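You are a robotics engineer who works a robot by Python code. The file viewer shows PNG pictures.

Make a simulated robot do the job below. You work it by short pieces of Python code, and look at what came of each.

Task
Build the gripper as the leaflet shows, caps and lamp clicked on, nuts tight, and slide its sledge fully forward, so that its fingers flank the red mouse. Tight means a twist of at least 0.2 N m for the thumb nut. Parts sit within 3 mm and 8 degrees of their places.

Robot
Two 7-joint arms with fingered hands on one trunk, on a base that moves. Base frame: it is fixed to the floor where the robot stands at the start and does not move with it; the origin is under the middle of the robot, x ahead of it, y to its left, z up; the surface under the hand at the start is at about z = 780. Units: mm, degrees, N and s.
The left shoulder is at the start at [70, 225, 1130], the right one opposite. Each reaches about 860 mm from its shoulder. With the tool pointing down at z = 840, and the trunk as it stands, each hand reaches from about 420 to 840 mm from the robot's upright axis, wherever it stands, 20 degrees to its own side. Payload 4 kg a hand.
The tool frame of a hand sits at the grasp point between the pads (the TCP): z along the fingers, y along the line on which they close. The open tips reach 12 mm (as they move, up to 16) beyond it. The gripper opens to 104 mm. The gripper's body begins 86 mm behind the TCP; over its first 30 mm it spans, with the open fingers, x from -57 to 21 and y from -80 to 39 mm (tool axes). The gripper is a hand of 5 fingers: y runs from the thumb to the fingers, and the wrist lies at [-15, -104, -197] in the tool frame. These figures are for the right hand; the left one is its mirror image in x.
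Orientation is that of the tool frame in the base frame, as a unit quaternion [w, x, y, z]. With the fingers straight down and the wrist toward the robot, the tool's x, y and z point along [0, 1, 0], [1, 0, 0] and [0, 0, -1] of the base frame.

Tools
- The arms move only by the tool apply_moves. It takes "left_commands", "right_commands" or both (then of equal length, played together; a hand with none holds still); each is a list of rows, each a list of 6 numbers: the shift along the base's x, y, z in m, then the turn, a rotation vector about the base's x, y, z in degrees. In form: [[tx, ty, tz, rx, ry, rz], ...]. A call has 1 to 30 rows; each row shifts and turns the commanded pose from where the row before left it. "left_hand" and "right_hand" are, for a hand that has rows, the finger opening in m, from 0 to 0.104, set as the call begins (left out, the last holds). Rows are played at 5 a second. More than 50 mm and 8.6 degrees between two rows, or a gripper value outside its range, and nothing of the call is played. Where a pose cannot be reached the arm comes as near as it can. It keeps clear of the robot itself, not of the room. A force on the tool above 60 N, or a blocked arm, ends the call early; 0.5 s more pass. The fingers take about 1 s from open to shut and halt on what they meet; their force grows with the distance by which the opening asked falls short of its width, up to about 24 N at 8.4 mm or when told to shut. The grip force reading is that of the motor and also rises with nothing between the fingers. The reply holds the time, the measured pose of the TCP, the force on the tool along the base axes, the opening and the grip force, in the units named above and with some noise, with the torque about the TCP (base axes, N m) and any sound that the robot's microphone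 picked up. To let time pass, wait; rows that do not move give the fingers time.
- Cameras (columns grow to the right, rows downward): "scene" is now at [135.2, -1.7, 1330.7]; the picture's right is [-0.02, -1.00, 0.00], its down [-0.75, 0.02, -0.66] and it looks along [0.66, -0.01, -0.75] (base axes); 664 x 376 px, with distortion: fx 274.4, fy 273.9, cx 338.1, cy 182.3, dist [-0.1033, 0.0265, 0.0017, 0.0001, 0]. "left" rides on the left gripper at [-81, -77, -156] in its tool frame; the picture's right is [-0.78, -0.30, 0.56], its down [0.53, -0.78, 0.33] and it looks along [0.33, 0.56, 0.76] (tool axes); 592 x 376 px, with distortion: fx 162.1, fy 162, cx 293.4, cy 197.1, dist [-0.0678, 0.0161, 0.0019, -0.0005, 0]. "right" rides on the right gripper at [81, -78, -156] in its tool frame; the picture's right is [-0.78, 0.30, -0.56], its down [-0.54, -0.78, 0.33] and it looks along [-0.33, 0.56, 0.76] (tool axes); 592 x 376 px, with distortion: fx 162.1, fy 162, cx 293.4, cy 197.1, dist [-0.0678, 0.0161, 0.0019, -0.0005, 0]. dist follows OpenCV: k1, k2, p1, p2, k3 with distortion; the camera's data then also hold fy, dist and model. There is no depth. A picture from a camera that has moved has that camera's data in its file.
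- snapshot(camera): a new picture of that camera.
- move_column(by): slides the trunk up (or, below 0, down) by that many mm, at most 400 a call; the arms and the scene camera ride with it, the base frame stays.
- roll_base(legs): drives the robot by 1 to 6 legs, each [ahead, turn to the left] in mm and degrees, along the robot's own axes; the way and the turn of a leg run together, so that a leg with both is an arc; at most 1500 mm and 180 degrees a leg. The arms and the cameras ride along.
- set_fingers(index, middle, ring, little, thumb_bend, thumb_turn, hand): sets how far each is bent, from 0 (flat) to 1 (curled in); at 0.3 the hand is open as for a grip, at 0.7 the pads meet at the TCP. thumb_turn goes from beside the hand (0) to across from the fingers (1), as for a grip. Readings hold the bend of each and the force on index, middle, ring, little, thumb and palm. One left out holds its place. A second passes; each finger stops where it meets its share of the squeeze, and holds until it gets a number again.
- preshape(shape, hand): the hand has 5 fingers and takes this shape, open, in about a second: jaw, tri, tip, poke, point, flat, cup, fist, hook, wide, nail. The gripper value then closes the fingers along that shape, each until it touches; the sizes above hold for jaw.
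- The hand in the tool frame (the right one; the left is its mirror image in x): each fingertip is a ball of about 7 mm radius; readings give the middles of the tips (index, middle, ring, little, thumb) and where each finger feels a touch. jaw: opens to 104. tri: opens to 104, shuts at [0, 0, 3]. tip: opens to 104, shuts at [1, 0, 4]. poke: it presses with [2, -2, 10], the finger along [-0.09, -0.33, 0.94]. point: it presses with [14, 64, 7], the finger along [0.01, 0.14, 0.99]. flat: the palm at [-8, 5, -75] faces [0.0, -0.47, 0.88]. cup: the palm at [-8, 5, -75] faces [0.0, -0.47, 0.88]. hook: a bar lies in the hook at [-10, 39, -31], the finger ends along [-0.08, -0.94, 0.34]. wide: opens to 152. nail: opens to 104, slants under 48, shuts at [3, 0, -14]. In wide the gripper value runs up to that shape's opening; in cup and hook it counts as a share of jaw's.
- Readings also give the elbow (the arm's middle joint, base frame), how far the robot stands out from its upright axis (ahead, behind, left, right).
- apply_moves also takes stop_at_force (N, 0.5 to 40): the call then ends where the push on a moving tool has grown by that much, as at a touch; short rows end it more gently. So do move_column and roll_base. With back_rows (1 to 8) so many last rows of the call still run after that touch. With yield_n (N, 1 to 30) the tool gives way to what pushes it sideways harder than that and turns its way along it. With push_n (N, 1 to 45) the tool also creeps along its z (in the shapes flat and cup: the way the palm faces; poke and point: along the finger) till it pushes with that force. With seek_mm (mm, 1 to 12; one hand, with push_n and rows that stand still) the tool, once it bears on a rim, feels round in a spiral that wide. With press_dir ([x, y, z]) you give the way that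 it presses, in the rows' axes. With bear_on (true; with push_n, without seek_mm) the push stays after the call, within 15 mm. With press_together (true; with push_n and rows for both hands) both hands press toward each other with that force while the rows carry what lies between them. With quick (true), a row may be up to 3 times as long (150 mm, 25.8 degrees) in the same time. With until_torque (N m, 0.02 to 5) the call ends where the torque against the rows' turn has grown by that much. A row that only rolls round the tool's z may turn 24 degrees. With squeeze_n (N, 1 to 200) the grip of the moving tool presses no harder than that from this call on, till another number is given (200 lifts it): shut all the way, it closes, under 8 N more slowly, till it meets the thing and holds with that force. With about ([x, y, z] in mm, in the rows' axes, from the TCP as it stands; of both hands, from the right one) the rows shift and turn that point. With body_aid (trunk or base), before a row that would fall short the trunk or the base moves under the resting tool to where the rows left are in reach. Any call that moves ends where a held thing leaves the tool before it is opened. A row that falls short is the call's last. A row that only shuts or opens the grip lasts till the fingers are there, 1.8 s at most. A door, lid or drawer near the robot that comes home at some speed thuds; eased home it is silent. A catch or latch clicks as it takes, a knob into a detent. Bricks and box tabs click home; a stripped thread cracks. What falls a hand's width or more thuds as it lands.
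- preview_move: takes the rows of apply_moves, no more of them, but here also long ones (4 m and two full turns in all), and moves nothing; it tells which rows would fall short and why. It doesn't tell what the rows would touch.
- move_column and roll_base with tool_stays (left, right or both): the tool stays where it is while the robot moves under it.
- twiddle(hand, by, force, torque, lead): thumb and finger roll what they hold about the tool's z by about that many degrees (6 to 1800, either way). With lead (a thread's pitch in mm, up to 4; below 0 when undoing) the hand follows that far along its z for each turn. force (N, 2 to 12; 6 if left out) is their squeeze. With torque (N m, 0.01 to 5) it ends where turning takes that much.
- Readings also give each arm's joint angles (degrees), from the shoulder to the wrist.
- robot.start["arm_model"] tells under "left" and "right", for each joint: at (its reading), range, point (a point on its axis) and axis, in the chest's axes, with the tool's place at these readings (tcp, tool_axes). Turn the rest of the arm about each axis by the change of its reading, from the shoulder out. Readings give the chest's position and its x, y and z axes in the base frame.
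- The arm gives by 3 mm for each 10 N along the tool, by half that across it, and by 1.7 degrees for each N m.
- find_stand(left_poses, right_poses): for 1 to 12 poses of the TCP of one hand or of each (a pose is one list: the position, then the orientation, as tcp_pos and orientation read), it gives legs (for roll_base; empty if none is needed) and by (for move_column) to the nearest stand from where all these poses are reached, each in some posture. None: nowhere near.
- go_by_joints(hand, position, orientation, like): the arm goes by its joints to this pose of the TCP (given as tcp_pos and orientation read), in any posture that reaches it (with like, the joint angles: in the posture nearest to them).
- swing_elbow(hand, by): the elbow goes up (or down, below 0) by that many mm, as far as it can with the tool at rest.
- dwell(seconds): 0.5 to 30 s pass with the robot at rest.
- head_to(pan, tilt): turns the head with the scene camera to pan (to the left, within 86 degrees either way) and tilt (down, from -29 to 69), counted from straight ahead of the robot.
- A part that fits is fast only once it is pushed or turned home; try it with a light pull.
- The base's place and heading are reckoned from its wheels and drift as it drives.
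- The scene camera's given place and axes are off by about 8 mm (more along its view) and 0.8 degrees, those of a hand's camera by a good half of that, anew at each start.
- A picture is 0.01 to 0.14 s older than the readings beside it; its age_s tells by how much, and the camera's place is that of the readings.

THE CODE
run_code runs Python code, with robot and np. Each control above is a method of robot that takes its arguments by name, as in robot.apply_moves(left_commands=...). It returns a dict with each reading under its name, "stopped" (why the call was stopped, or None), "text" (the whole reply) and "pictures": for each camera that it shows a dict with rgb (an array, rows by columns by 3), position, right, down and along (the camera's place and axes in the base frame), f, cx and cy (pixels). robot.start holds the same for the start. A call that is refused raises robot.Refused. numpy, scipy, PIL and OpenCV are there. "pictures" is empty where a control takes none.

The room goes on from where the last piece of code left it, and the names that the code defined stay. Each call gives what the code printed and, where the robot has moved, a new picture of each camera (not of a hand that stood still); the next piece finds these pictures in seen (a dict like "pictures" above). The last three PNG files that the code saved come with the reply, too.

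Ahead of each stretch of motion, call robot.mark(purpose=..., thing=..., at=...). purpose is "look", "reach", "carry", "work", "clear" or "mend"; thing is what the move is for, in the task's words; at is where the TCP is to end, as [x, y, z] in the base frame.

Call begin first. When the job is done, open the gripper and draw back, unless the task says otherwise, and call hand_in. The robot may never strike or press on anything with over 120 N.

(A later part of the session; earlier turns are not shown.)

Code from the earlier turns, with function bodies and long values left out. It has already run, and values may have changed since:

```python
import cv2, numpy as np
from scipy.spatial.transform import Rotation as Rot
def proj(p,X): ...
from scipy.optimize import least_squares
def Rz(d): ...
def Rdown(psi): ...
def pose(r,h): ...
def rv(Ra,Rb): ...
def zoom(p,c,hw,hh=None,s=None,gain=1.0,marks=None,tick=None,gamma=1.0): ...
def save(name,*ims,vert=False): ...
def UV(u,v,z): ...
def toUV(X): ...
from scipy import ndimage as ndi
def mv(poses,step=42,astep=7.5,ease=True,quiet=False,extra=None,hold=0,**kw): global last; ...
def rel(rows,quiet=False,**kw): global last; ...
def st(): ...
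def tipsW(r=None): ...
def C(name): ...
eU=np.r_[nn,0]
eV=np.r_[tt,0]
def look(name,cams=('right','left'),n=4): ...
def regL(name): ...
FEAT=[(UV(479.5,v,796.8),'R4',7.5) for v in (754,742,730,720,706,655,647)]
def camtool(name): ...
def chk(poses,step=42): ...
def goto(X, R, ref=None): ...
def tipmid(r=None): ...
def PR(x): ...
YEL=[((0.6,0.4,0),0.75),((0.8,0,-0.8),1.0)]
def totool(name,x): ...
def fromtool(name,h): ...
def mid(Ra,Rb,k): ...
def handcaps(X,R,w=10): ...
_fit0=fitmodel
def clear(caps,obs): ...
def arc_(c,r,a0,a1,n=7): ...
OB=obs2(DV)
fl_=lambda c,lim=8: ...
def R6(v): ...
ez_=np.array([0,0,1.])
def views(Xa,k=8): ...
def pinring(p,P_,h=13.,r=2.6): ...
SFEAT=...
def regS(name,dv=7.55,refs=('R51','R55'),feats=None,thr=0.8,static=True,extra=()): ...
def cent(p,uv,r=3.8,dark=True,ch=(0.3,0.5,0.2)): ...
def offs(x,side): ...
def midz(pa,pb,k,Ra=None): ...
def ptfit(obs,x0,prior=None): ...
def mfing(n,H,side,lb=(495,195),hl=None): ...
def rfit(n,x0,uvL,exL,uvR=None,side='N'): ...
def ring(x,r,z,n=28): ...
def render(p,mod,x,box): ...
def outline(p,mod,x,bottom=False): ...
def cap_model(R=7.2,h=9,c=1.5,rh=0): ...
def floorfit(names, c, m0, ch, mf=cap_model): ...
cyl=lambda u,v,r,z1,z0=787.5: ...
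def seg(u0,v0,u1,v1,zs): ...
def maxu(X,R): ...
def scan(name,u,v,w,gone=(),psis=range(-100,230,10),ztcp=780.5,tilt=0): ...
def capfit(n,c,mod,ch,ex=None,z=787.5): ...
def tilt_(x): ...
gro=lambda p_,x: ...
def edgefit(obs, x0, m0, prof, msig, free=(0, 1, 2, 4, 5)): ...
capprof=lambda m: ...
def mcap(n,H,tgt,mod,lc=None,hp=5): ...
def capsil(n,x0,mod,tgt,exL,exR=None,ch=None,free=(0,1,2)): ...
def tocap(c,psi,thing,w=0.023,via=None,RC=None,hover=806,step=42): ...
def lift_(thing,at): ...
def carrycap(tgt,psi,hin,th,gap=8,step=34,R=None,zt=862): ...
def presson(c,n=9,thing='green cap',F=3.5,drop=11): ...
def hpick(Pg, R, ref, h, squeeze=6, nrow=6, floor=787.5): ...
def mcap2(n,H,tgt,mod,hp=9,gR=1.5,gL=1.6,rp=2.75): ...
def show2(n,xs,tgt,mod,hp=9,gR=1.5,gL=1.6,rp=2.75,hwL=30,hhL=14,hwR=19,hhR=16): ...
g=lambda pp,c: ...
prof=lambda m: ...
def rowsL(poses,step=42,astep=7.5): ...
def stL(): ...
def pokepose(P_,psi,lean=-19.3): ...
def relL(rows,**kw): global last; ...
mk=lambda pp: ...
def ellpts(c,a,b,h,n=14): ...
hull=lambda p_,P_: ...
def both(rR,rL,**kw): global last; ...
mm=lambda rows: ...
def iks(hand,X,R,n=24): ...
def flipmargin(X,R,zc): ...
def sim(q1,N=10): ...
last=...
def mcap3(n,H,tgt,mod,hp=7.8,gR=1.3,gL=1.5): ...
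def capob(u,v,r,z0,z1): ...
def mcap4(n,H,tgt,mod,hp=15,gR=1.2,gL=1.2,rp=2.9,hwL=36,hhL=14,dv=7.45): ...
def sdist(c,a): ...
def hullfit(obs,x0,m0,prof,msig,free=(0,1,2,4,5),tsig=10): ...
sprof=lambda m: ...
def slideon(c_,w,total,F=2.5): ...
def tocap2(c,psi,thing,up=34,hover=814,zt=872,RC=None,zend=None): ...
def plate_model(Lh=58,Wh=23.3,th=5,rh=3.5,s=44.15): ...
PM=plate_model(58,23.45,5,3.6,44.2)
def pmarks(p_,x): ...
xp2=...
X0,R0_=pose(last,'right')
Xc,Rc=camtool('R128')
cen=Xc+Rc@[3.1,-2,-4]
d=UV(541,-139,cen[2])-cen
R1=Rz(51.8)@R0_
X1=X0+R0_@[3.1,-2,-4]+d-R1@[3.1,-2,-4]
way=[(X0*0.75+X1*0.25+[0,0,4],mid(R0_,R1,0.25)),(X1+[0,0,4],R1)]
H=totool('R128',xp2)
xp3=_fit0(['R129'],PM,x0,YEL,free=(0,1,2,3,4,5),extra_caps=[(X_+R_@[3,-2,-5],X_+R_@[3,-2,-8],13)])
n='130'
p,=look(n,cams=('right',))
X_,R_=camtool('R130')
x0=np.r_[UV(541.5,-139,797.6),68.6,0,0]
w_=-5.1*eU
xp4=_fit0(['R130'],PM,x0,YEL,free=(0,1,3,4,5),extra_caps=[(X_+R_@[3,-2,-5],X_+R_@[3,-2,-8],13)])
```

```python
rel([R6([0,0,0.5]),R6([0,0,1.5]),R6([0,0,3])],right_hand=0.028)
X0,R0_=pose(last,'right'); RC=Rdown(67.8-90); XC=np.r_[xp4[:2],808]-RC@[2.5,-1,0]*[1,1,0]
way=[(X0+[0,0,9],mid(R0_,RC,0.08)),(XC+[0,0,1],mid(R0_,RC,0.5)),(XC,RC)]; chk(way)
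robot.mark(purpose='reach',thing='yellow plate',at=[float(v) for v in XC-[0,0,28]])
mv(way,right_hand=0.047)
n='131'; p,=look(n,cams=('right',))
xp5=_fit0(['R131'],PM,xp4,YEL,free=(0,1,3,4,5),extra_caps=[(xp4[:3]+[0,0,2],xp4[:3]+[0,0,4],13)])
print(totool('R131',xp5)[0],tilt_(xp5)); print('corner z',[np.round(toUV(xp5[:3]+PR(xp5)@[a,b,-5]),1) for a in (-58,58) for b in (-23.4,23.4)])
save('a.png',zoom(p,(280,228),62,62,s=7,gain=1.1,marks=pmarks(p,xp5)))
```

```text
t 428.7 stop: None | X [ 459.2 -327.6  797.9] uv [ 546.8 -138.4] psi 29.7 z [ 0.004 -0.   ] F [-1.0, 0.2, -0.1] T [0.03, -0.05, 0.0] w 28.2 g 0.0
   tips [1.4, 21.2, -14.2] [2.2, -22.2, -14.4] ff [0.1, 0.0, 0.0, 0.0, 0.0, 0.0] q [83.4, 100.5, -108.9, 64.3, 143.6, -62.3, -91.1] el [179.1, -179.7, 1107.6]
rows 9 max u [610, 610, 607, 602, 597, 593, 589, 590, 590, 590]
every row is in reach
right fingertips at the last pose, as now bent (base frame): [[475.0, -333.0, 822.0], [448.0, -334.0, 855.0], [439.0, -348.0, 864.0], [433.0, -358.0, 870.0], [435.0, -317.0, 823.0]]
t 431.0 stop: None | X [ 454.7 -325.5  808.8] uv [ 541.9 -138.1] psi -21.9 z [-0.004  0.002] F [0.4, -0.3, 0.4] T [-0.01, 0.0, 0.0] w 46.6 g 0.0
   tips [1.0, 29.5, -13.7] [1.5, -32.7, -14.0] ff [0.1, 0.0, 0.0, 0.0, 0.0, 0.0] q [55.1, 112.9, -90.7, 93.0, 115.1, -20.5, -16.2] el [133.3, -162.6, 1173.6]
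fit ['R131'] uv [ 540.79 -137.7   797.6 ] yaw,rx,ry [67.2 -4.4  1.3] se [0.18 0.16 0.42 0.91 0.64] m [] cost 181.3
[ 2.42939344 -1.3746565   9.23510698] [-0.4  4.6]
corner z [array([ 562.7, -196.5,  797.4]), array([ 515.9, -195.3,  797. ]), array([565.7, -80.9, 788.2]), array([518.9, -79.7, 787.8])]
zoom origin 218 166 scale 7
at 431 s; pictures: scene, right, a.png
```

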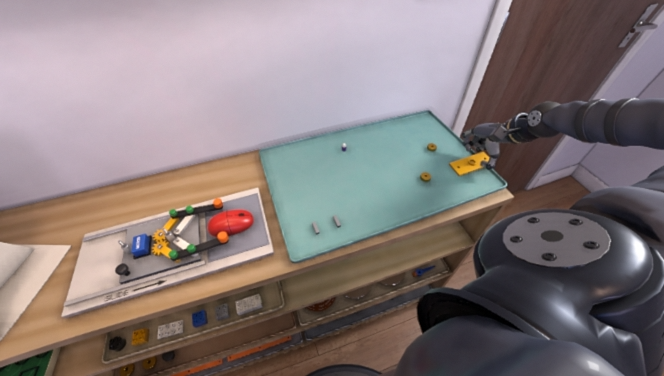

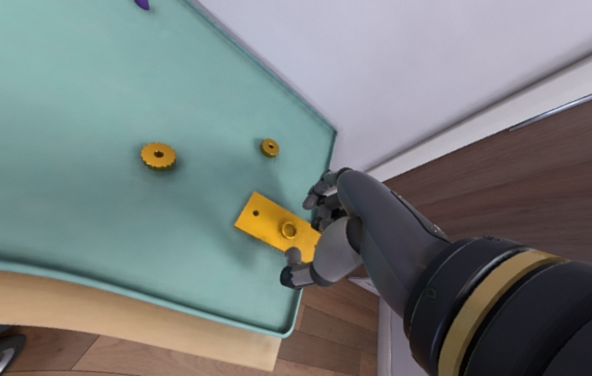

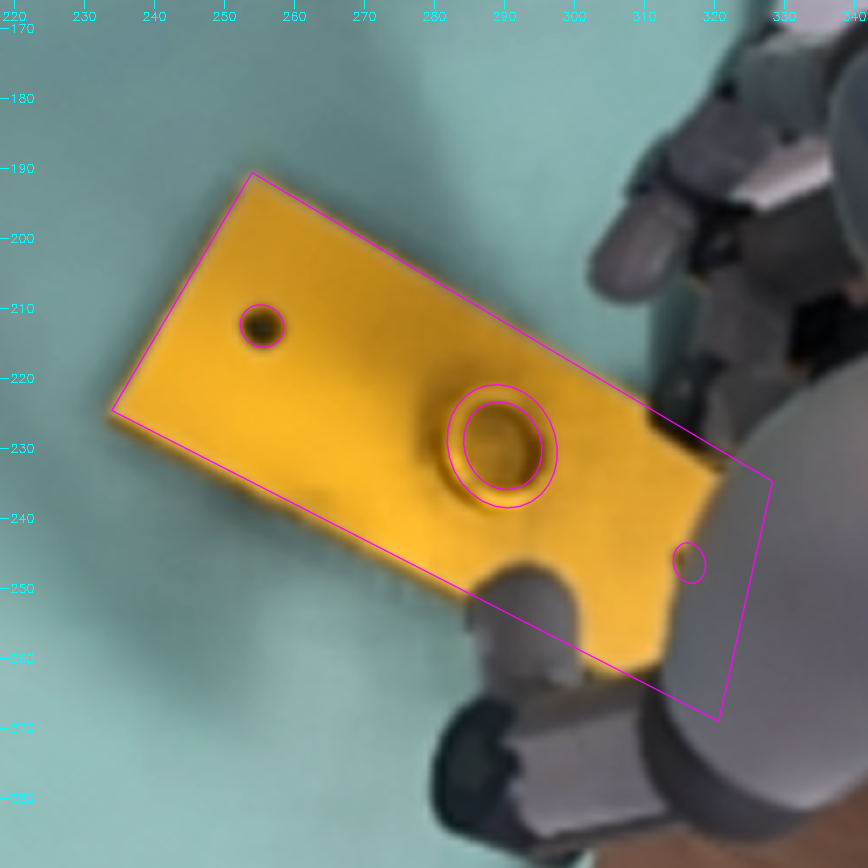

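```python
RC=Rdown(67.3-90); tm=tipmid(); Xg=np.r_[xp5[:2],795]-RC@tm; d,w=goto(Xg,RC,'R131'); print(np.round(d,1),np.round(w,1))
rel([[d[0]*0.5,d[1]*0.5,-3,*(w*0.5)],[d[0]*0.5,d[1]*0.5,-4,*(w*0.5)],[0,0,-3,0,0,0]],right_hand=0.054)
print(last['right_fingertips'],np.round([t[2] for t in tipsW()],1))
n='132'; p,=look(n,cams=('right',))
xp6=_fit0(['R132'],PM,xp5,YEL,free=(0,1,3),extra_caps=[(xp4[:3]+[0,0,2],xp4[:3]+[0,0,4],13)]); print(totool('R132',xp6)[0])
save('a.png',zoom(p,(285,228),62,62,s=7,gain=1.1,marks=pmarks(p,xp6)))
```

```text
[  0.6   1.  -25.7] [-0.2 -0.1 -1. ]
t 431.9 stop: None | X [ 456.4 -326.   798.4] uv [ 543.6 -137.9] psi -22.7 z [-0.002  0.006] F [-0.4, -0.6, -0.5] T [-0.01, -0.05, -0.05] w 53.8 g 0.0
   tips [0.3, 33.7, -9.4] [-0.2, -35.1, -10.0] ff [0.1, 0.1, 0.0, 0.0, 0.1, 0.0] q [53.6, 112.0, -91.2, 93.0, 114.1, -18.3, -14.0] el [138.2, -161.6, 1168.9]
[[0.3, 33.7, -9.4], [-9.0, -3.1, -47.6], [-25.1, -7.2, -56.1], [-37.4, -8.1, -61.9], [-0.2, -35.1, -10.0]] [807.7 808.5]
fit ['R132'] uv [ 542.19 -137.4   797.6 ] yaw,rx,ry [66.7 -4.4  1.3] se [0.14 0.09 0.19] m [] cost 209.7
[ 0.97423876 -1.65179201  0.39554692]
zoom origin 223 166 scale 7
at 432 s; pictures: scene, right, a.png
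```

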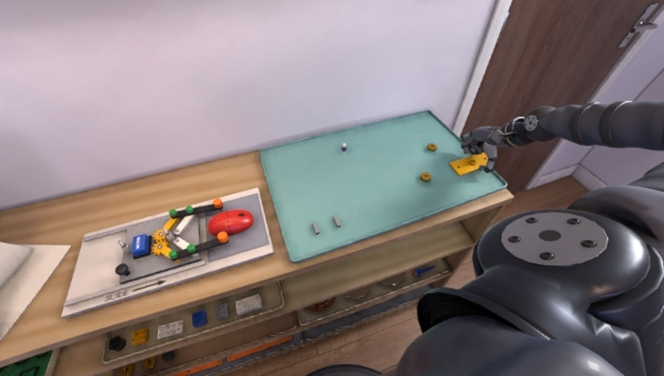

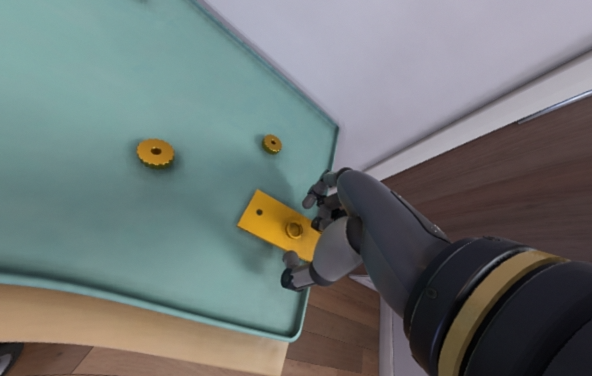

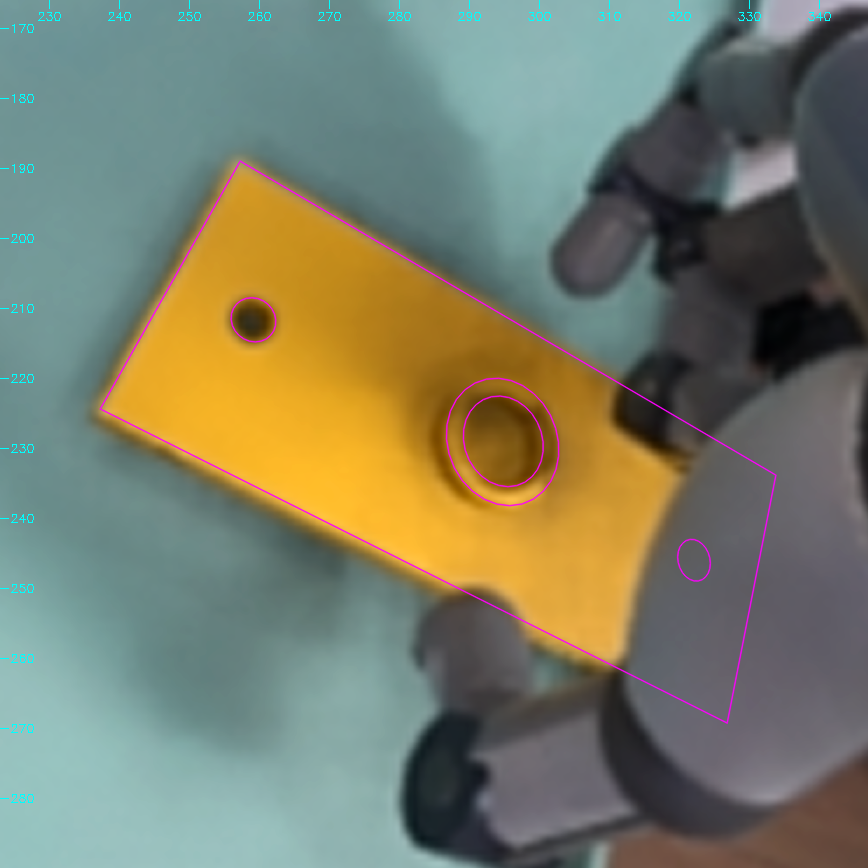

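```python
c_=RC@[-0.5,0,0]
rel([R6(c_-4*ez_),R6(-4*ez_),R6(-3*ez_)],stop_at_force=2.5)
if not last['stopped']:
    rel([R6([0,0,-1])]+[R6([0,0,-2])]*4,right_hand=0.049,stop_at_force=2.5)
print(np.round([t[2] for t in tipsW()],1))
```

```text
t 432.8 stop: None | X [ 456.9 -326.3  788. ] uv [ 544.2 -138. ] psi -22.7 z [-0.002  0.006] F [0.2, -0.3, 0.8] T [-0.03, -0.01, -0.01] w 53.8 g 0.0
   tips [0.3, 33.7, -9.4] [-0.2, -35.1, -10.0] ff [0.0, 0.0, 0.1, 0.0, 0.1, 0.0] q [54.2, 110.9, -93.1, 92.1, 114.7, -17.0, -15.0] el [142.3, -166.2, 1165.6]
t 434.3 stop: stopped in row 5 (right hand): the force on the tool changed by as much as was asked; the commanded pose now lies on the row's line, as far along as the tool got | X [ 454.8 -326.3  782.1] uv [ 542.3 -138.8] psi -22.7 z [-0.001  0.004] F [-0.1, 0.2, 0.1] T [0.01, -0.03, -0.01] w 52.2 g 6.1
   tips [1.5, 30.2, -10.6] [-0.7, -29.6, -12.4] ff [2.1, 0.1, 0.0, 0.0, 1.8, 0.0] q [54.5, 110.5, -94.0, 91.8, 115.1, -16.3, -15.4] el [141.8, -169.1, 1166.4]
   >> right_touch: [[0.5, 24.4, -10.9], -, -, -, [-0.6, -23.8, -11.5]]
   >> stopped in row 5 (right hand): the force on the tool changed by as much as was asked; the commanded pose now lies on the row's line, as far along as the tool got
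[792.6 794.6]
at 434 s; pictures: scene, right
```

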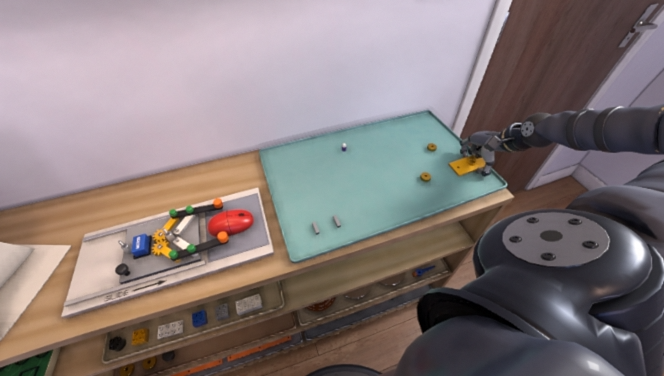

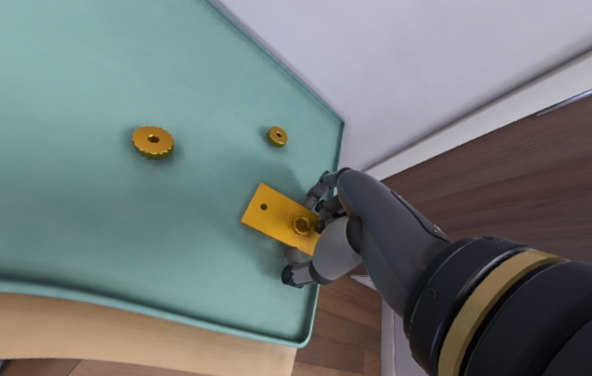

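```python
import inspect
look('133')
```

```text
at 434 s; pictures: none, as the robot has not moved
```

```python
from PIL import Image
p=C('R133'); Image.fromarray(p['rgb']).resize((1184,752),Image.LANCZOS).save('a.png')
q=C('L133'); Image.fromarray(q['rgb']).resize((1184,752),Image.LANCZOS).save('b.png')
print(xp6, toUV(xp6[:3])); st()
```

```text
[ 455.24541266 -324.96962736  797.6          66.70571089   -4.37492478    1.32053459] [ 542.19377438 -137.40289473  797.6       ]
t 434.3 stop: stopped in row 5 (right hand): the force on the tool changed by as much as was asked; the commanded pose now lies on the row's line, as far along as the tool got | X [ 454.8 -326.3  782.1] uv [ 542.3 -138.8] psi -22.7 z [-0.001  0.004] F [-0.1, 0.2, 0.1] T [0.01, -0.03, -0.01] w 52.2 g 6.1
   tips [1.5, 30.2, -10.6] [-0.7, -29.6, -12.4] ff [2.1, 0.1, 0.0, 0.0, 1.8, 0.0] q [54.5, 110.5, -94.0, 91.8, 115.1, -16.3, -15.4] el [141.8, -169.1, 1166.4]
   >> right_touch: [[0.5, 24.4, -10.9], -, -, -, [-0.6, -23.8, -11.5]]
   >> stopped in row 5 (right hand): the force on the tool changed by as much as was asked; the commanded pose now lies on the row's line, as far along as the tool got
at 434 s; pictures: a.png, b.png
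```

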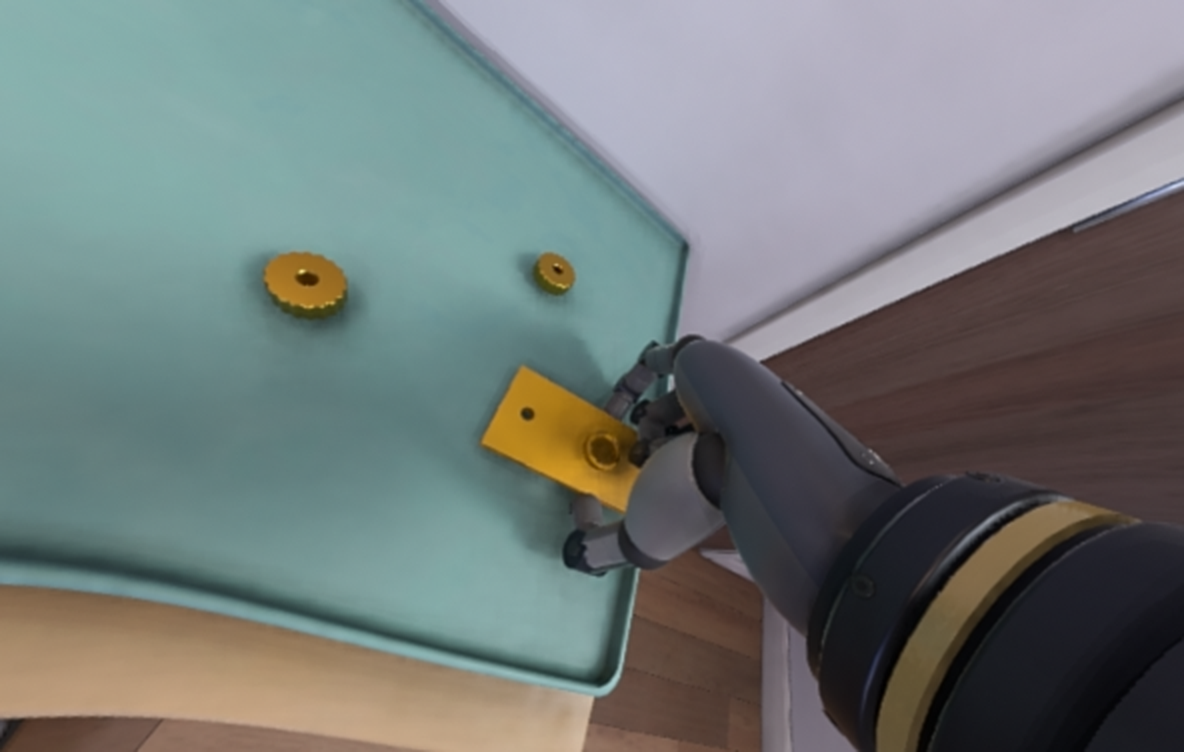

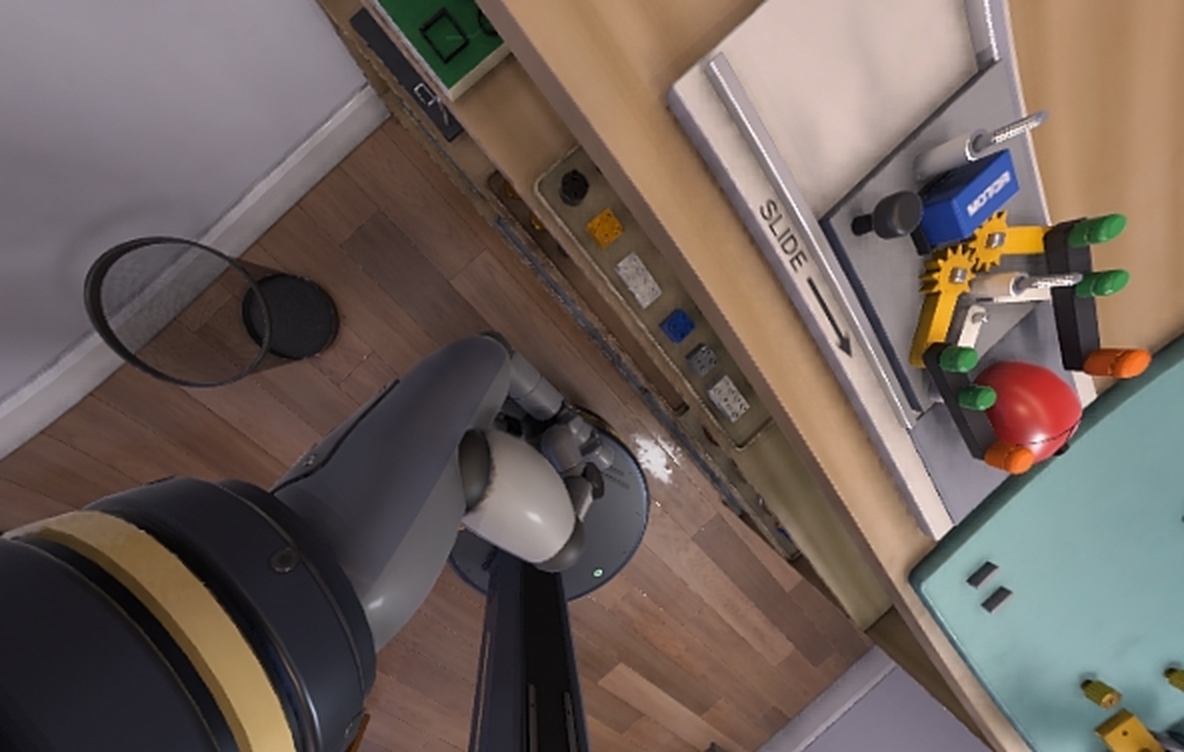

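```python
rel([[0,0,0,0,0,0]]*3,right_hand=0.0,squeeze_n=8)
T=last['right_touch']; print(T)
```

```text
t 435.1 stop: None | X [ 454.7 -326.4  781.7] uv [ 542.2 -138.9] psi -22.7 z [-0.001  0.004] F [-0.1, -0.1, -0.3] T [0.0, 0.02, 0.04] w 51.4 g 8.6
   tips [1.1, 28.9, -11.5] [0.5, -30.5, -13.3] ff [4.0, 0.0, 0.0, 0.1, 4.0, 0.1] q [54.5, 110.4, -94.1, 91.8, 115.1, -16.3, -15.4] el [141.8, -169.1, 1166.4]
   >> right_touch: [[1.0, 24.0, -11.1], -, -, -, [0.6, -23.8, -12.5]]
[[1.0, 24.0, -11.1], None, None, None, [0.6, -23.8, -12.5]]
at 435 s; pictures: scene
```

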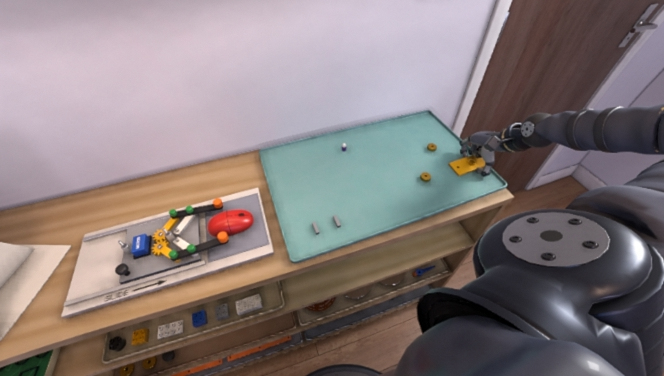

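```python
robot.mark(purpose='carry',thing='yellow plate',at=[float(v) for v in UV(566.35,671.1,822)])
rel([[0,0,3,0,0,0],[0,0,5,0,0,0],[0,0,7,0,0,0],[0,0,8,0,0,0],[0,0,6,0,0,0]],squeeze_n=10)
p,=look('134',('right',))
x0=xp6.copy(); x0[2]+=29
xa=_fit0(['R134'],PM,x0,YEL); print(tilt_(xa)); print(totool('R134',xa))
c=proj(p,xa[:3]); save('a.png',zoom(p,c,60,50,s=7,gain=1.1,marks=pmarks(p,xa)))
```

```text
t 436.6 stop: None | X [ 452.8 -327.3  812.3] uv [ 540.8 -140.5] psi -22.7 z [-0.002  0.003] F [-0.7, 0.1, -0.2] T [-0.03, 0.03, 0.01] w 50.8 g 10.5
   tips [1.5, 28.6, -12.2] [0.3, -29.9, -14.0] ff [5.8, 0.0, 0.0, 0.0, 5.7, 0.0] q [53.6, 113.4, -89.4, 93.7, 113.6, -20.1, -13.4] el [129.5, -161.8, 1176.3]
   >> right_touch: [[1.4, 24.1, -12.3], -, -, -, [1.0, -23.2, -12.6]]
fit ['R134'] uv [ 543.61 -136.77  825.32] yaw,rx,ry [69.2 -6.3  0.3] se [0.17 0.18 0.45 0.38 0.87 0.66] m [] cost 484.3
[-2.  6.]
(array([  3.00342409,   1.88452836, -13.36391512]), array([[ 0.99371422, -0.03688253,  0.10569639],
       [-0.03279968, -0.99865678, -0.04010997],
       [ 0.10703378,  0.03639104, -0.99358918]]))
zoom origin 239 174 scale 7
at 437 s; pictures: scene, right, a.png
```

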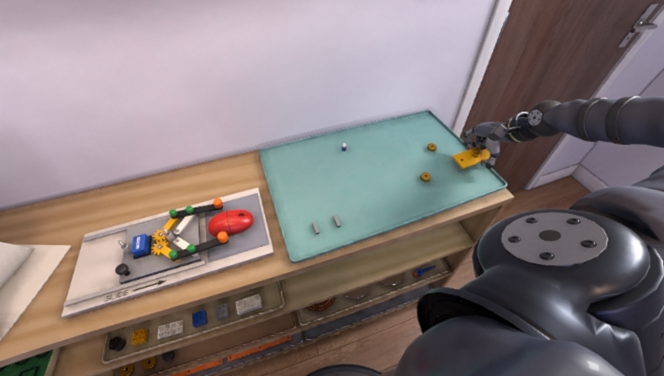

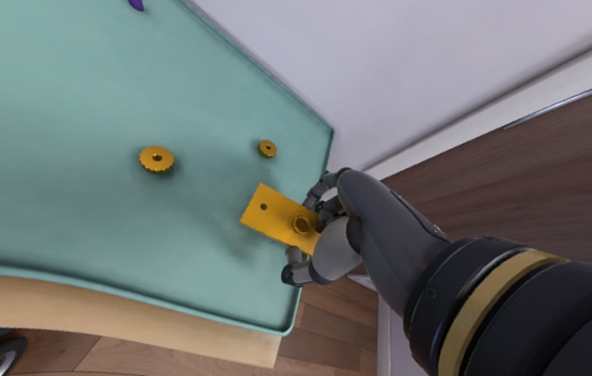

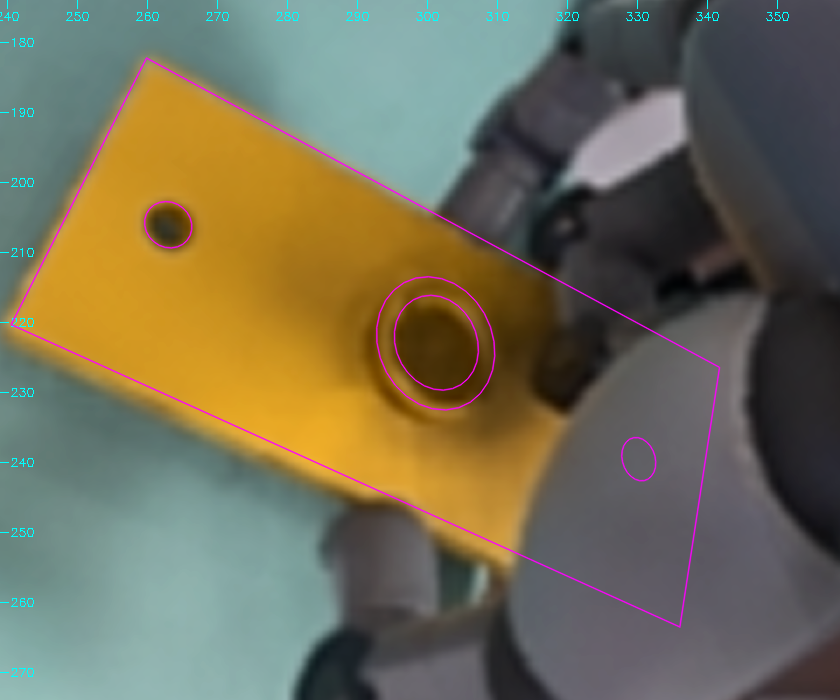

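```python
Hp=totool('R134',xa)
yawV=np.degrees(np.arctan2(eV[1],eV[0])); print(yawV)
Rt=Rz(yawV)@Hp[1].T
print('psi',np.degrees(np.arctan2(Rt[1,1],Rt[0,1])),Rt[:,2])
PT=UV(566.35,671.1,830)
Xf=PT+[0,0,5]-Rt@Hp[0]; print('final',Xf,toUV(Xf))
print(fl_(clear(handcaps(Xf,Rt,44),OB),12))
X0,R0c=pose(last,'right')
Xh=Xf+[0,0,18.5+9]
u=(Xh-X0)*[1,1,0]; L_=np.linalg.norm(u); u/=L_
way=[(X0+[0,0,22]+u*15,R0c),(np.r_[X0[:2],868]+u*130,mid(R0c,Rt,0.2)),(np.r_[Xh[:2],882]-u*220,mid(R0c,Rt,0.85)),(np.r_[Xh[:2],880]-u*60,Rt),(Xh+[0,0,18]-u*10,Rt),(Xh+[0,0,7]-u,Rt),(Xh,Rt)]
chk(way,34); print(Xh,L_)
```

```text
68.7
psi -23.181134810348283 [ 0.00497494  0.11294152 -0.99358918]
final [768.58937852 419.04078088 821.47989579] [563.87090231 669.60765702 821.47989579]
{'sF': (7.9, 10), 'motor': (3.5, 0)}
rows 27 max u [589, 589, 590, 591, 592, 593, 594, 595, 596, 597, 598, 599, 600, 601, 602, 603, 604, 605, 606, 607, 608, 609, 610, 611, 612, 613, 613, 613]
every row is in reach
right fingertips at the last pose, as now bent (base frame): [[797.0, 408.0, 859.0], [764.0, 406.0, 906.0], [756.0, 392.0, 911.0], [750.0, 381.0, 914.0], [743.0, 430.0, 862.0]]
[768.58937852 419.04078088 848.97989579] 810.3995883480285
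at 437 s; pictures: scene
```

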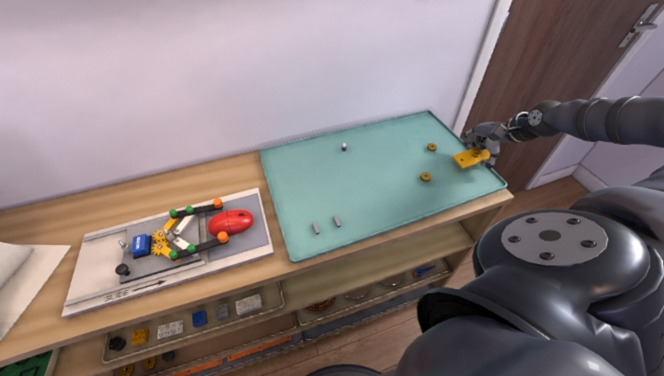

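```python
robot.mark(purpose='carry',thing='yellow plate',at=[float(v) for v in Xf])
mv(way,step=34)
n='135'; p,q=look(n); q=regL('L'+n)
xb=fromtool('R'+n,Hp); print(toUV(xb[:3]),xb[3:],tilt_(xb))
SF=UV(566.3,627.0,830); SR=UV(566.4,715.2,830)
mk=lambda pp,x: pmarks(pp,x)+pinring(pp,SF,18.5,2.9)+pinring(pp,SR,18.5,2.9)
save('a.png',zoom(p,proj(p,xb[:3]+eV*10-[0,0,10]),70,55,s=7,gain=1.1,marks=mk(p,xb)))
save('b.png',zoom(q,proj(q,xb[:3]-[0,0,10]),75,85,s=6,gain=1.1,marks=mk(q,xb)))
```

```text
t 442.3 stop: None | X [770.4 421.2 847. ] uv [564.8 672.3] psi -23.6 z [0.008 0.108] F [-1.5, -0.5, -1.3] T [0.01, -0.01, -0.01] w 42.9 g 10.2
   tips [1.0, 28.7, -13.2] [1.8, -28.0, -15.7] ff [8.4, 0.0, 0.0, 0.1, 8.4, 0.0] q [69.4, -0.4, -75.5, 81.3, 31.3, -97.2, 92.4] el [558.2, 142.6, 999.1]
   >> right_touch: [[0.8, 25.0, -13.6], -, -, -, [2.3, -22.9, -15.5]]
reg L135 n 41 inl 37 med 0.13 d [-1.69 -0.35  0.1   0.09 -0.05 -0.02]
[568.14866624 673.24934028 860.28184453] [68.29646586 -0.25777014 -0.27479369] [-0.3  0.1]
zoom origin 217 167 scale 7
zoom origin 460 13 scale 6
at 442 s; pictures: scene, right, a.png, b.png
```

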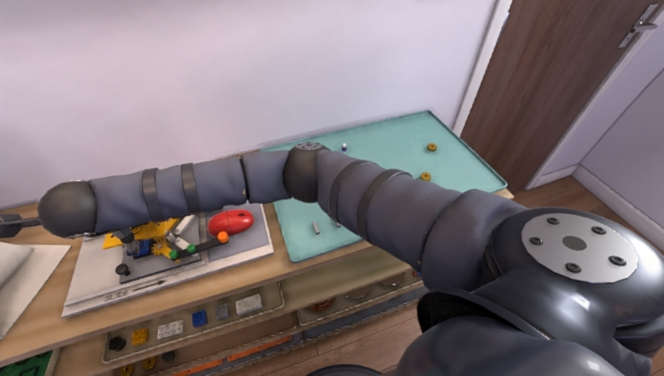

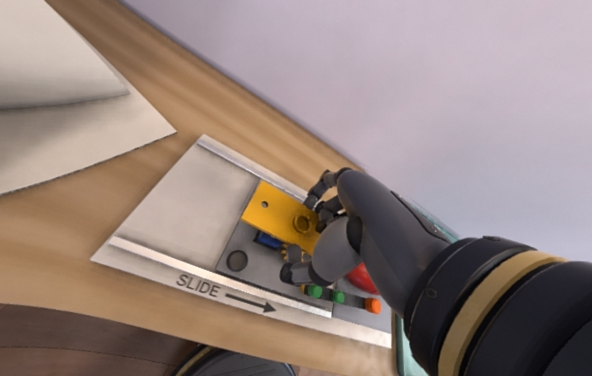

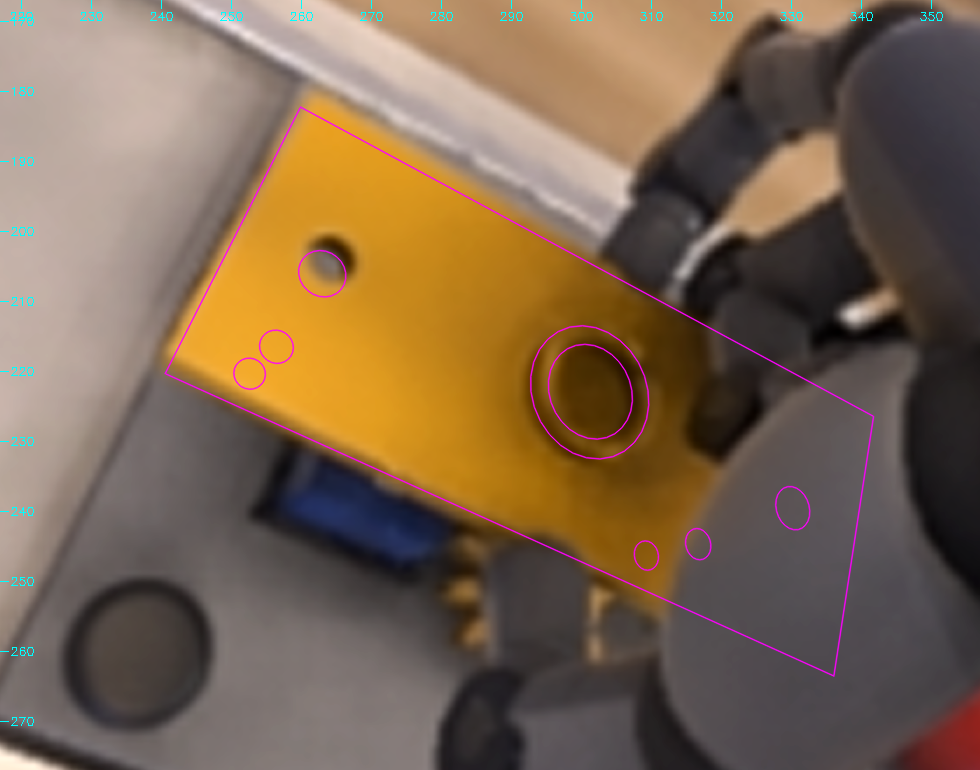

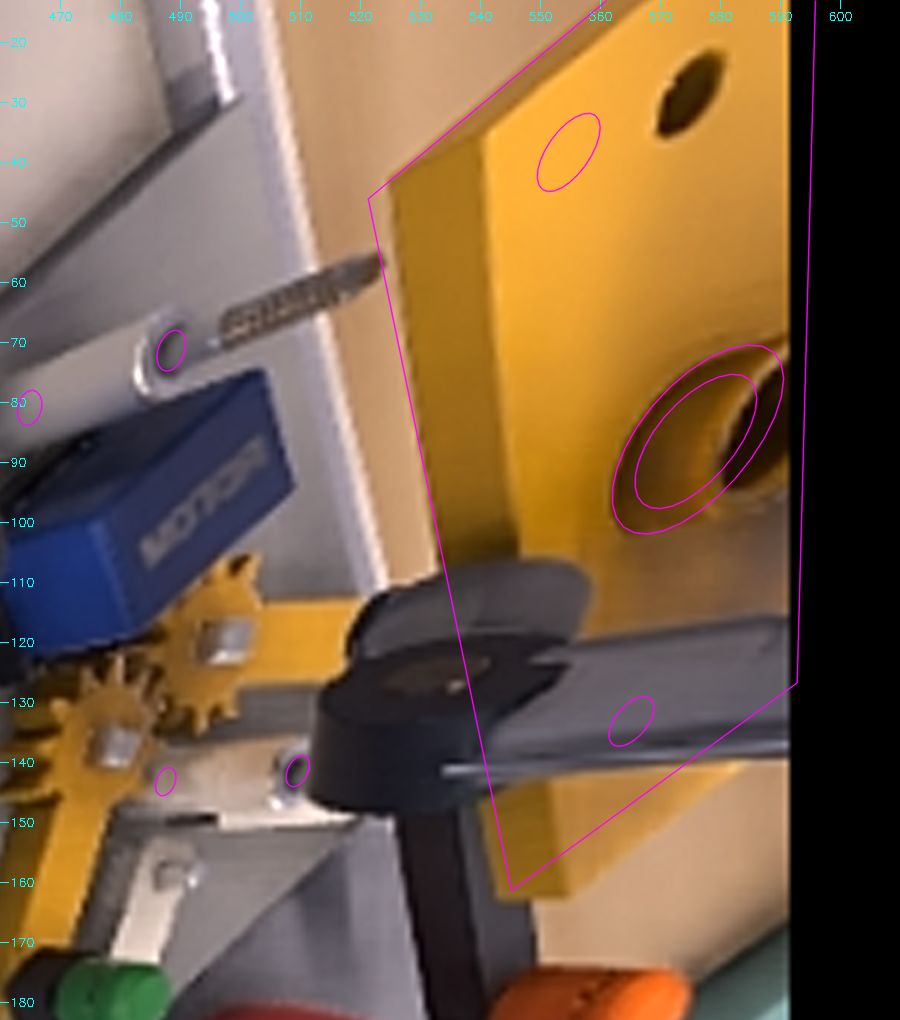

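```python
print([(np.round(toUV(a),1),b) for a,b in SFEAT]); print([(np.round(toUV(a),1),b,c) for a,b,c in FEAT])
p=regS('R135',7.45)
```

```text
[(array([558., 689., 829.]), 6.5), (array([574., 689., 829.]), 6.5), (array([550.1, 648.5, 815. ]), 15), (array([582. , 648.8, 815. ]), 15), (array([552.7, 612.8, 815. ]), 9), (array([513., 620., 815.]), 10), (array([517., 581., 815.]), 10)]
[(array([480. , 753.6, 795.7]), 'R4', 7.5), (array([479.9, 741.6, 795.7]), 'R4', 7.5), (array([479.9, 729.5, 795.7]), 'R4', 7.5), (array([479.9, 719.4, 795.7]), 'R4', 7.5), (array([479.8, 705.4, 795.7]), 'R4', 7.5), (array([479.7, 653.9, 795.7]), 'R4', 7.5)]
reg R135 n 5 inl 5 med 0.09 d [-0.35 -0.32 -0.15 -0.01  0.01  0.03]
   err [0.13 0.03 0.05 0.09 0.22]
at 442 s; pictures: none, as the robot has not moved
```

```python
def subedge(p,a,b,ch,nn_=14,half=3.0,lo=0.05,hi=0.95,sign=0):
    # sub-pixel edge points along the pixel segment a-b
    a=np.array(a,float); b=np.array(b,float); d=(b-a)/np.linalg.norm(b-a); nrm_=np.array([-d[1],d[0]])
    im=(p['rgb'].astype(np.float32)@np.array(ch,np.float32)); s=np.linspace(-half,half,int(half*10)+1); out=[]
    for t in np.linspace(lo,hi,nn_):
        c=a+(b-a)*t; pr=0
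        for k in (-1,0,1):
            P_=c+k*d*0.8+s[:,None]*nrm_; pr=pr+ndi.map_coordinates(im,[P_[:,1],P_[:,0]],order=3,mode='nearest')
        g=np.gradient(pr); g=np.abs(g) if sign==0 else g*sign
        j=np.argmax(g)
        if j<3 or j>len(s)-4: continue
        w_=np.clip(g-0.4*g[j],0,None); m=np.abs(s-s[j])<1.6; out.append(c+nrm_*(s[m]@w_[m]/w_[m].sum()))
    return np.array(out)
q=C('L135'); p=C('R135')
YB=(0.6,0.4,-1.0); LU=(0.35,0.5,0.15)
# edges: (picture, corner a (sx,sy,bottom), corner b, points)
E=[('L135',(1,1,1),(-1,1,1),subedge(q,(525,44),(533.3,100),YB,10,2.5)),
   ('L135',(1,1,0),(-1,1,0),subedge(q,(540.5,36),(546.3,100),LU,10,2.5)),
   ('L135',(1,1,1),(1,1,0),subedge(q,(525.5,43),(540.5,35),YB,5,2.5,0.2,0.8)),
   ('L135',(1,1,0),(1,-1,0),subedge(q,(540.5,35),(567,13),YB,8,2.5,0.1,0.9)),
   ('L135',(1,1,1),(-1,1,1),subedge(q,(540.3,146),(543.2,162),YB,4,2.5,0.2,0.8)),
   ('L135',(1,1,0),(-1,1,0),subedge(q,(552,144),(554.7,162),LU,4,2.5,0.2,0.8)),
   ('L135',(-1,1,1),(-1,1,0),subedge(q,(543.5,162.8),(554.7,162.6),YB,4,2.5,0.2,0.8)),
   ('L135',(-1,1,0),(-1,-1,0),subedge(q,(555,162),(583,140.5),YB,7,2.5,0.1,0.9)),
   ('R135',(1,-1,0),(-1,-1,0),subedge(p,(262,180),(303,203.5),YB,10,2.5,0.08,0.9)),
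   ('R135',(1,1,0),(1,-1,0),subedge(p,(240.5,217),(261,180),YB,10,2.5,0.12,0.9)),
   ('R135',(1,1,1),(-1,1,1),subedge(p,(241,220.5),(280,239),YB,10,2.5,0.1,0.9))]
save('a.png',zoom(p,proj(p,xb[:3]+eV*10-[0,0,10]),70,55,s=7,gain=1.1,marks=[a for e in E if e[0][0]=='R' for a in e[3]]))
save('b.png',zoom(q,(545,95),50,90,s=6,gain=1.1,marks=[a for e in E if e[0][0]=='L' for a in e[3]]))
def pcorner(x,m,c): return x[:3]+PR(x)@[c[0]*m[0],c[1]*m[1],-c[2]*m[2]]
def platefit(E,H_,x0,m0=(58,23.45,5,44.2),ms=(0.5,0.3,1.5,0.1)):
    m0=np.array(m0,float)
    def f(z):
        x=z[:6]; m=z[6:]; rs=[]
        for k,a,b,pts in E:
            A,B=pcorner(x,m,a),pcorner(x,m,b); c=proj(C_[k],A+np.linspace(-0.1,1.1,40)[:,None]*(B-A)); d=np.diff(c,axis=0)
            for P2 in pts:
                j=np.argmin(np.linalg.norm((c[1:]+c[:-1])/2-P2,axis=1)); e=d[j]/np.linalg.norm(d[j]); r=P2-c[j]; rs.append((r[0]*e[1]-r[1]*e[0])/0.35)
        for k,sx,px in H_: rs+=list((proj(C_[k],x[:3]+PR(x)@[sx*m[3],0,0])-px)/0.25)
        return np.r_[rs,(m-m0)/ms]
    C_={k:C(k) for k in set([e[0] for e in E]+[h[0] for h in H_])}
    z0=np.r_[x0,m0]; hs=np.full(10,0.03); jac=lambda z:np.array([(f(z+h)-f(z-h))/(2*h.sum()) for h in np.diag(hs)]).T
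    s=least_squares(f,z0,jac,loss='soft_l1'); x=s.x[:6]; m=s.x[6:]; se=np.sqrt(np.diag(np.linalg.pinv(s.jac.T@s.jac)))
    print('plate',np.round(toUV(x[:3]),2),'yaw %.2f'%(x[3]-yawV),'tilt',tilt_(x),'m',np.round(m,2),'se',np.round(se,2),'rms %.2f'%np.sqrt(np.mean(s.fun**2)))
    for sx in (1,-1): print('   hole bottom',sx,np.round(toUV(x[:3]+PR(x)@[sx*m[3],0,-m[2]]),2))
    return x,m,s
x1=xb.copy(); x1[2]+=5
xc,mc,s_=platefit(E,[('L135',1,(574.9,28.7)),('R135',1,(264.3,204.0))],x1)
print(np.round(s_.fun,1))
```

```text
zoom origin 217 167 scale 7
zoom origin 495 5 scale 6
plate [566.18 673.59 865.96] yaw -2.65 tilt [ 1.4 -0.2] m [57.93 23.3   5.31 44.14] se [0.14 0.18 0.11 0.24 0.13 0.22 0.17 0.12 0.05 0.11] rms 0.56
   hole bottom 1 [568.09 717.7  860.73]
   hole bottom -1 [564.   629.51 860.58]
[ 0.2  0.2 -0.4  0.1  0.1  0.2 -0.4  0.6  0.2  0.6 -0.5 -0.1  0.3 -0.3 -0.1 -0.4 -0.1 -0.5 -0.1 -0.5  0.5  0.9  1.5  1.9  2.3 -1.1 -1.  -0.7 -0.5 -0.8 -0.7 -0.4 -0.3 -0.6 -0.4 -0.4 -0.3  0.5  0.2
 -0.1  1.3  0.5  0.5  0.4  0.3 -1.  -0.6 -0.1 -0.2  0.3  0.9  0.1  0.1  0.2  0.1  0.2  0.3  0.1 -0.2 -0.2 -0.2  0.1  0.2  0.1 -0.2  0.2  0.   0.   0.3  0.2  0.2  0.3  0.2  0.5  0.3 -0.1 -0.2 -0.3
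 -0.1 -0.7 -0.3 -0.  -0.4 -0.4 -0.7 -0.1 -0.5  0.2 -0.6]
at 442 s; pictures: a.png, b.png
```

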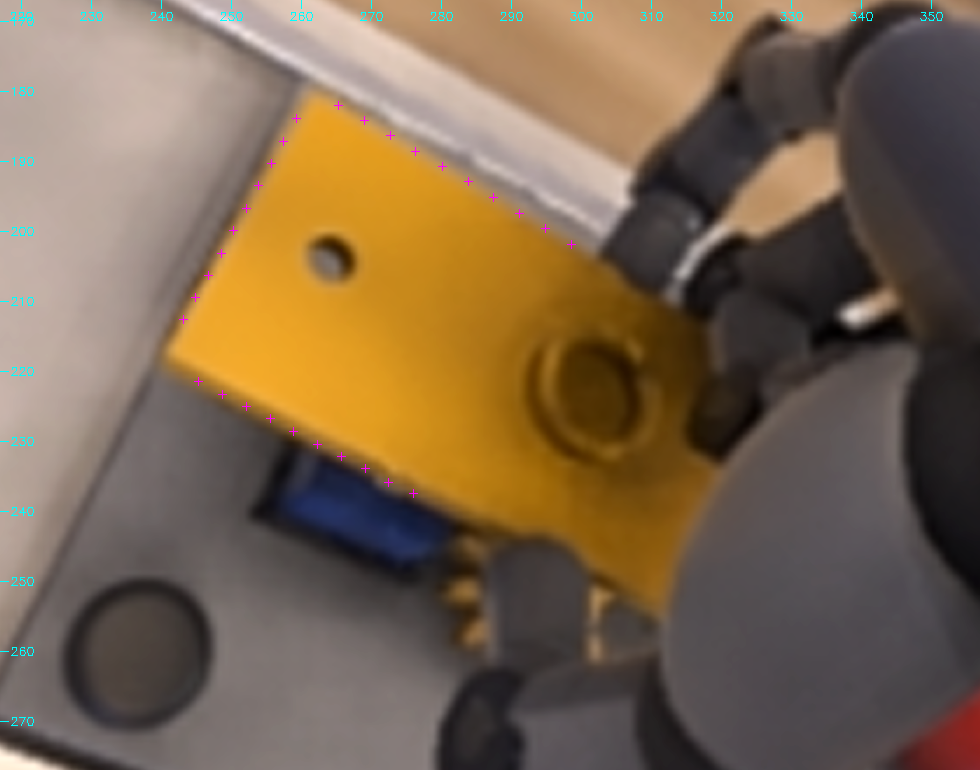

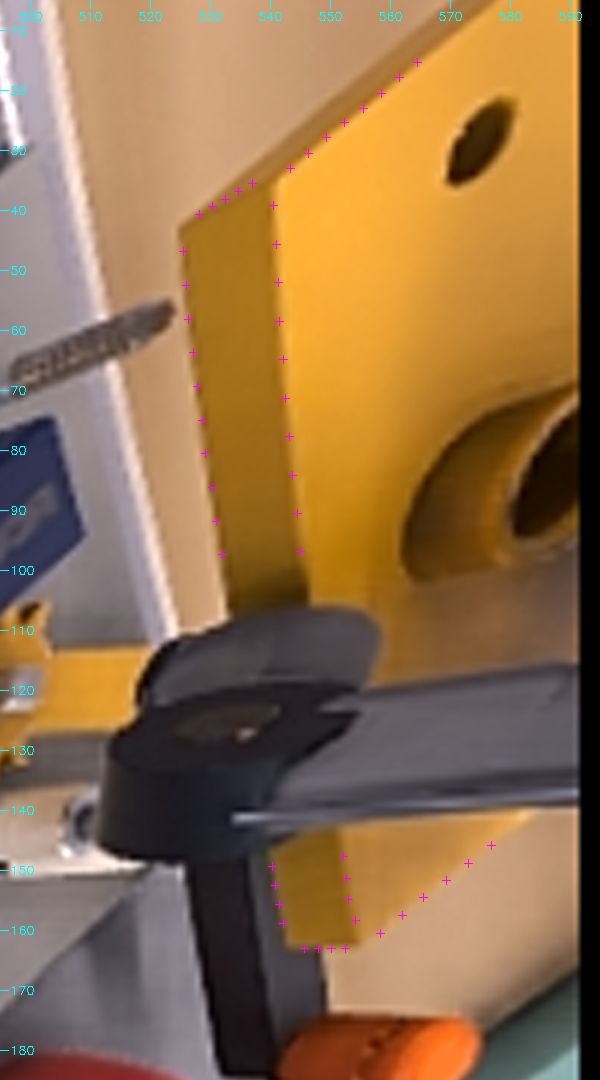

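```python
def platecorr(x,m,zb):
    Rn=Rz(yawV-0.06); Pn=UV(566.35,671.1,zb+m[2]); w=rv(PR(x),Rn); X,R=pose(last,'right')
    Rw=Rot.from_rotvec(w,degrees=True).as_matrix(); Xn=Pn+Rw@(X-x[:3]); return Xn-X,w
d,w=platecorr(xc,mc,853.5); print(d,w,d@eU,d@eV)
rel([[*(d*k),*(w*k)] for k in (0.3,0.3,0.25,0.15)]+[[0]*6],stop_at_force=2.5)
Hp=totool('R135',xc); print(Hp)
n='136'; p,q=look(n); q=regL('L'+n); p=regS('R'+n,7.45)
xd=fromtool('R'+n,Hp); print(toUV(xd[:3]),xd[3]-yawV,tilt_(xd))
SFt=UV(566.3,627.0,848.5); SRt=UV(566.4,715.2,848.5)
def pbox(pp,x,m):
    cs=[(1,1),(1,-1),(-1,-1),(-1,1),(1,1)]; o=[]
    for b in (0,1): o.append(proj(pp,np.vstack([np.linspace(pcorner(x,m,(*a,b)),pcorner(x,m,(*c,b)),12) for a,c in zip(cs[:-1],cs[1:])])))
    for sx in (1,-1): o.append(proj(pp,x[:3]+(np.c_[arc_((sx*m[3],0),3.6,0,360,25),np.zeros(25)])@PR(x).T))
    return o
mk=lambda pp,x: pbox(pp,x,mc)+pinring(pp,SFt,18.5,2.9)+pinring(pp,SRt,18.5,2.9)
save('a.png',zoom(p,(285,220),60,50,s=8,gain=1.1,marks=mk(p,xd)))
save('b.png',zoom(q,(535,95),56,90,s=6,gain=1.1,marks=mk(q,xd)),zoom(q,(535,95),56,90,s=6,gain=1.1))
```

```text
[-0.28081703 -2.66821816 -7.17586797] [-0.64218582 -1.2792358   2.59218768] 0.7075987642218394 -2.587962580429736
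t 443.7 stop: None | X [771.  417.6 840.6] uv [566.6 669.1] psi -21.2 z [0.023 0.101] F [0.4, -0.4, -0.7] T [-0.03, 0.0, -0.02] w 42.9 g 9.5
   tips [1.0, 28.7, -13.2] [1.8, -28.0, -15.7] ff [8.4, 0.0, 0.1, 0.0, 8.4, 0.0] q [68.7, 0.9, -76.6, 82.8, 30.2, -95.4, 91.2] el [554.3, 136.1, 992.3]
   >> right_touch: [[0.9, 25.1, -14.5], -, -, -, [2.2, -23.1, -14.3]]
(array([  4.29237049,  -0.12193075, -19.02092252]), array([[ 0.99482509,  0.00587531,  0.10143233],
       [ 0.00684002, -0.9999346 , -0.00916577],
       [ 0.10137184,  0.00981213, -0.99480022]]))
reg L136 n 41 inl 36 med 0.13 d [-1.76 -0.33  0.15  0.09 -0.06 -0.01]
reg R136 n 5 inl 5 med 0.08 d [ 0.59 -0.18 -0.02 -0.   -0.03  0.03]
   err [0.1  0.05 0.04 0.08 0.19]
[566.4123384  670.96028953 859.06111209] -0.15861599914657631 [0.2 0. ]
zoom origin 225 170 scale 8
zoom origin 479 5 scale 6
zoom origin 479 5 scale 6
at 444 s; pictures: scene, right, a.png, b.png
```

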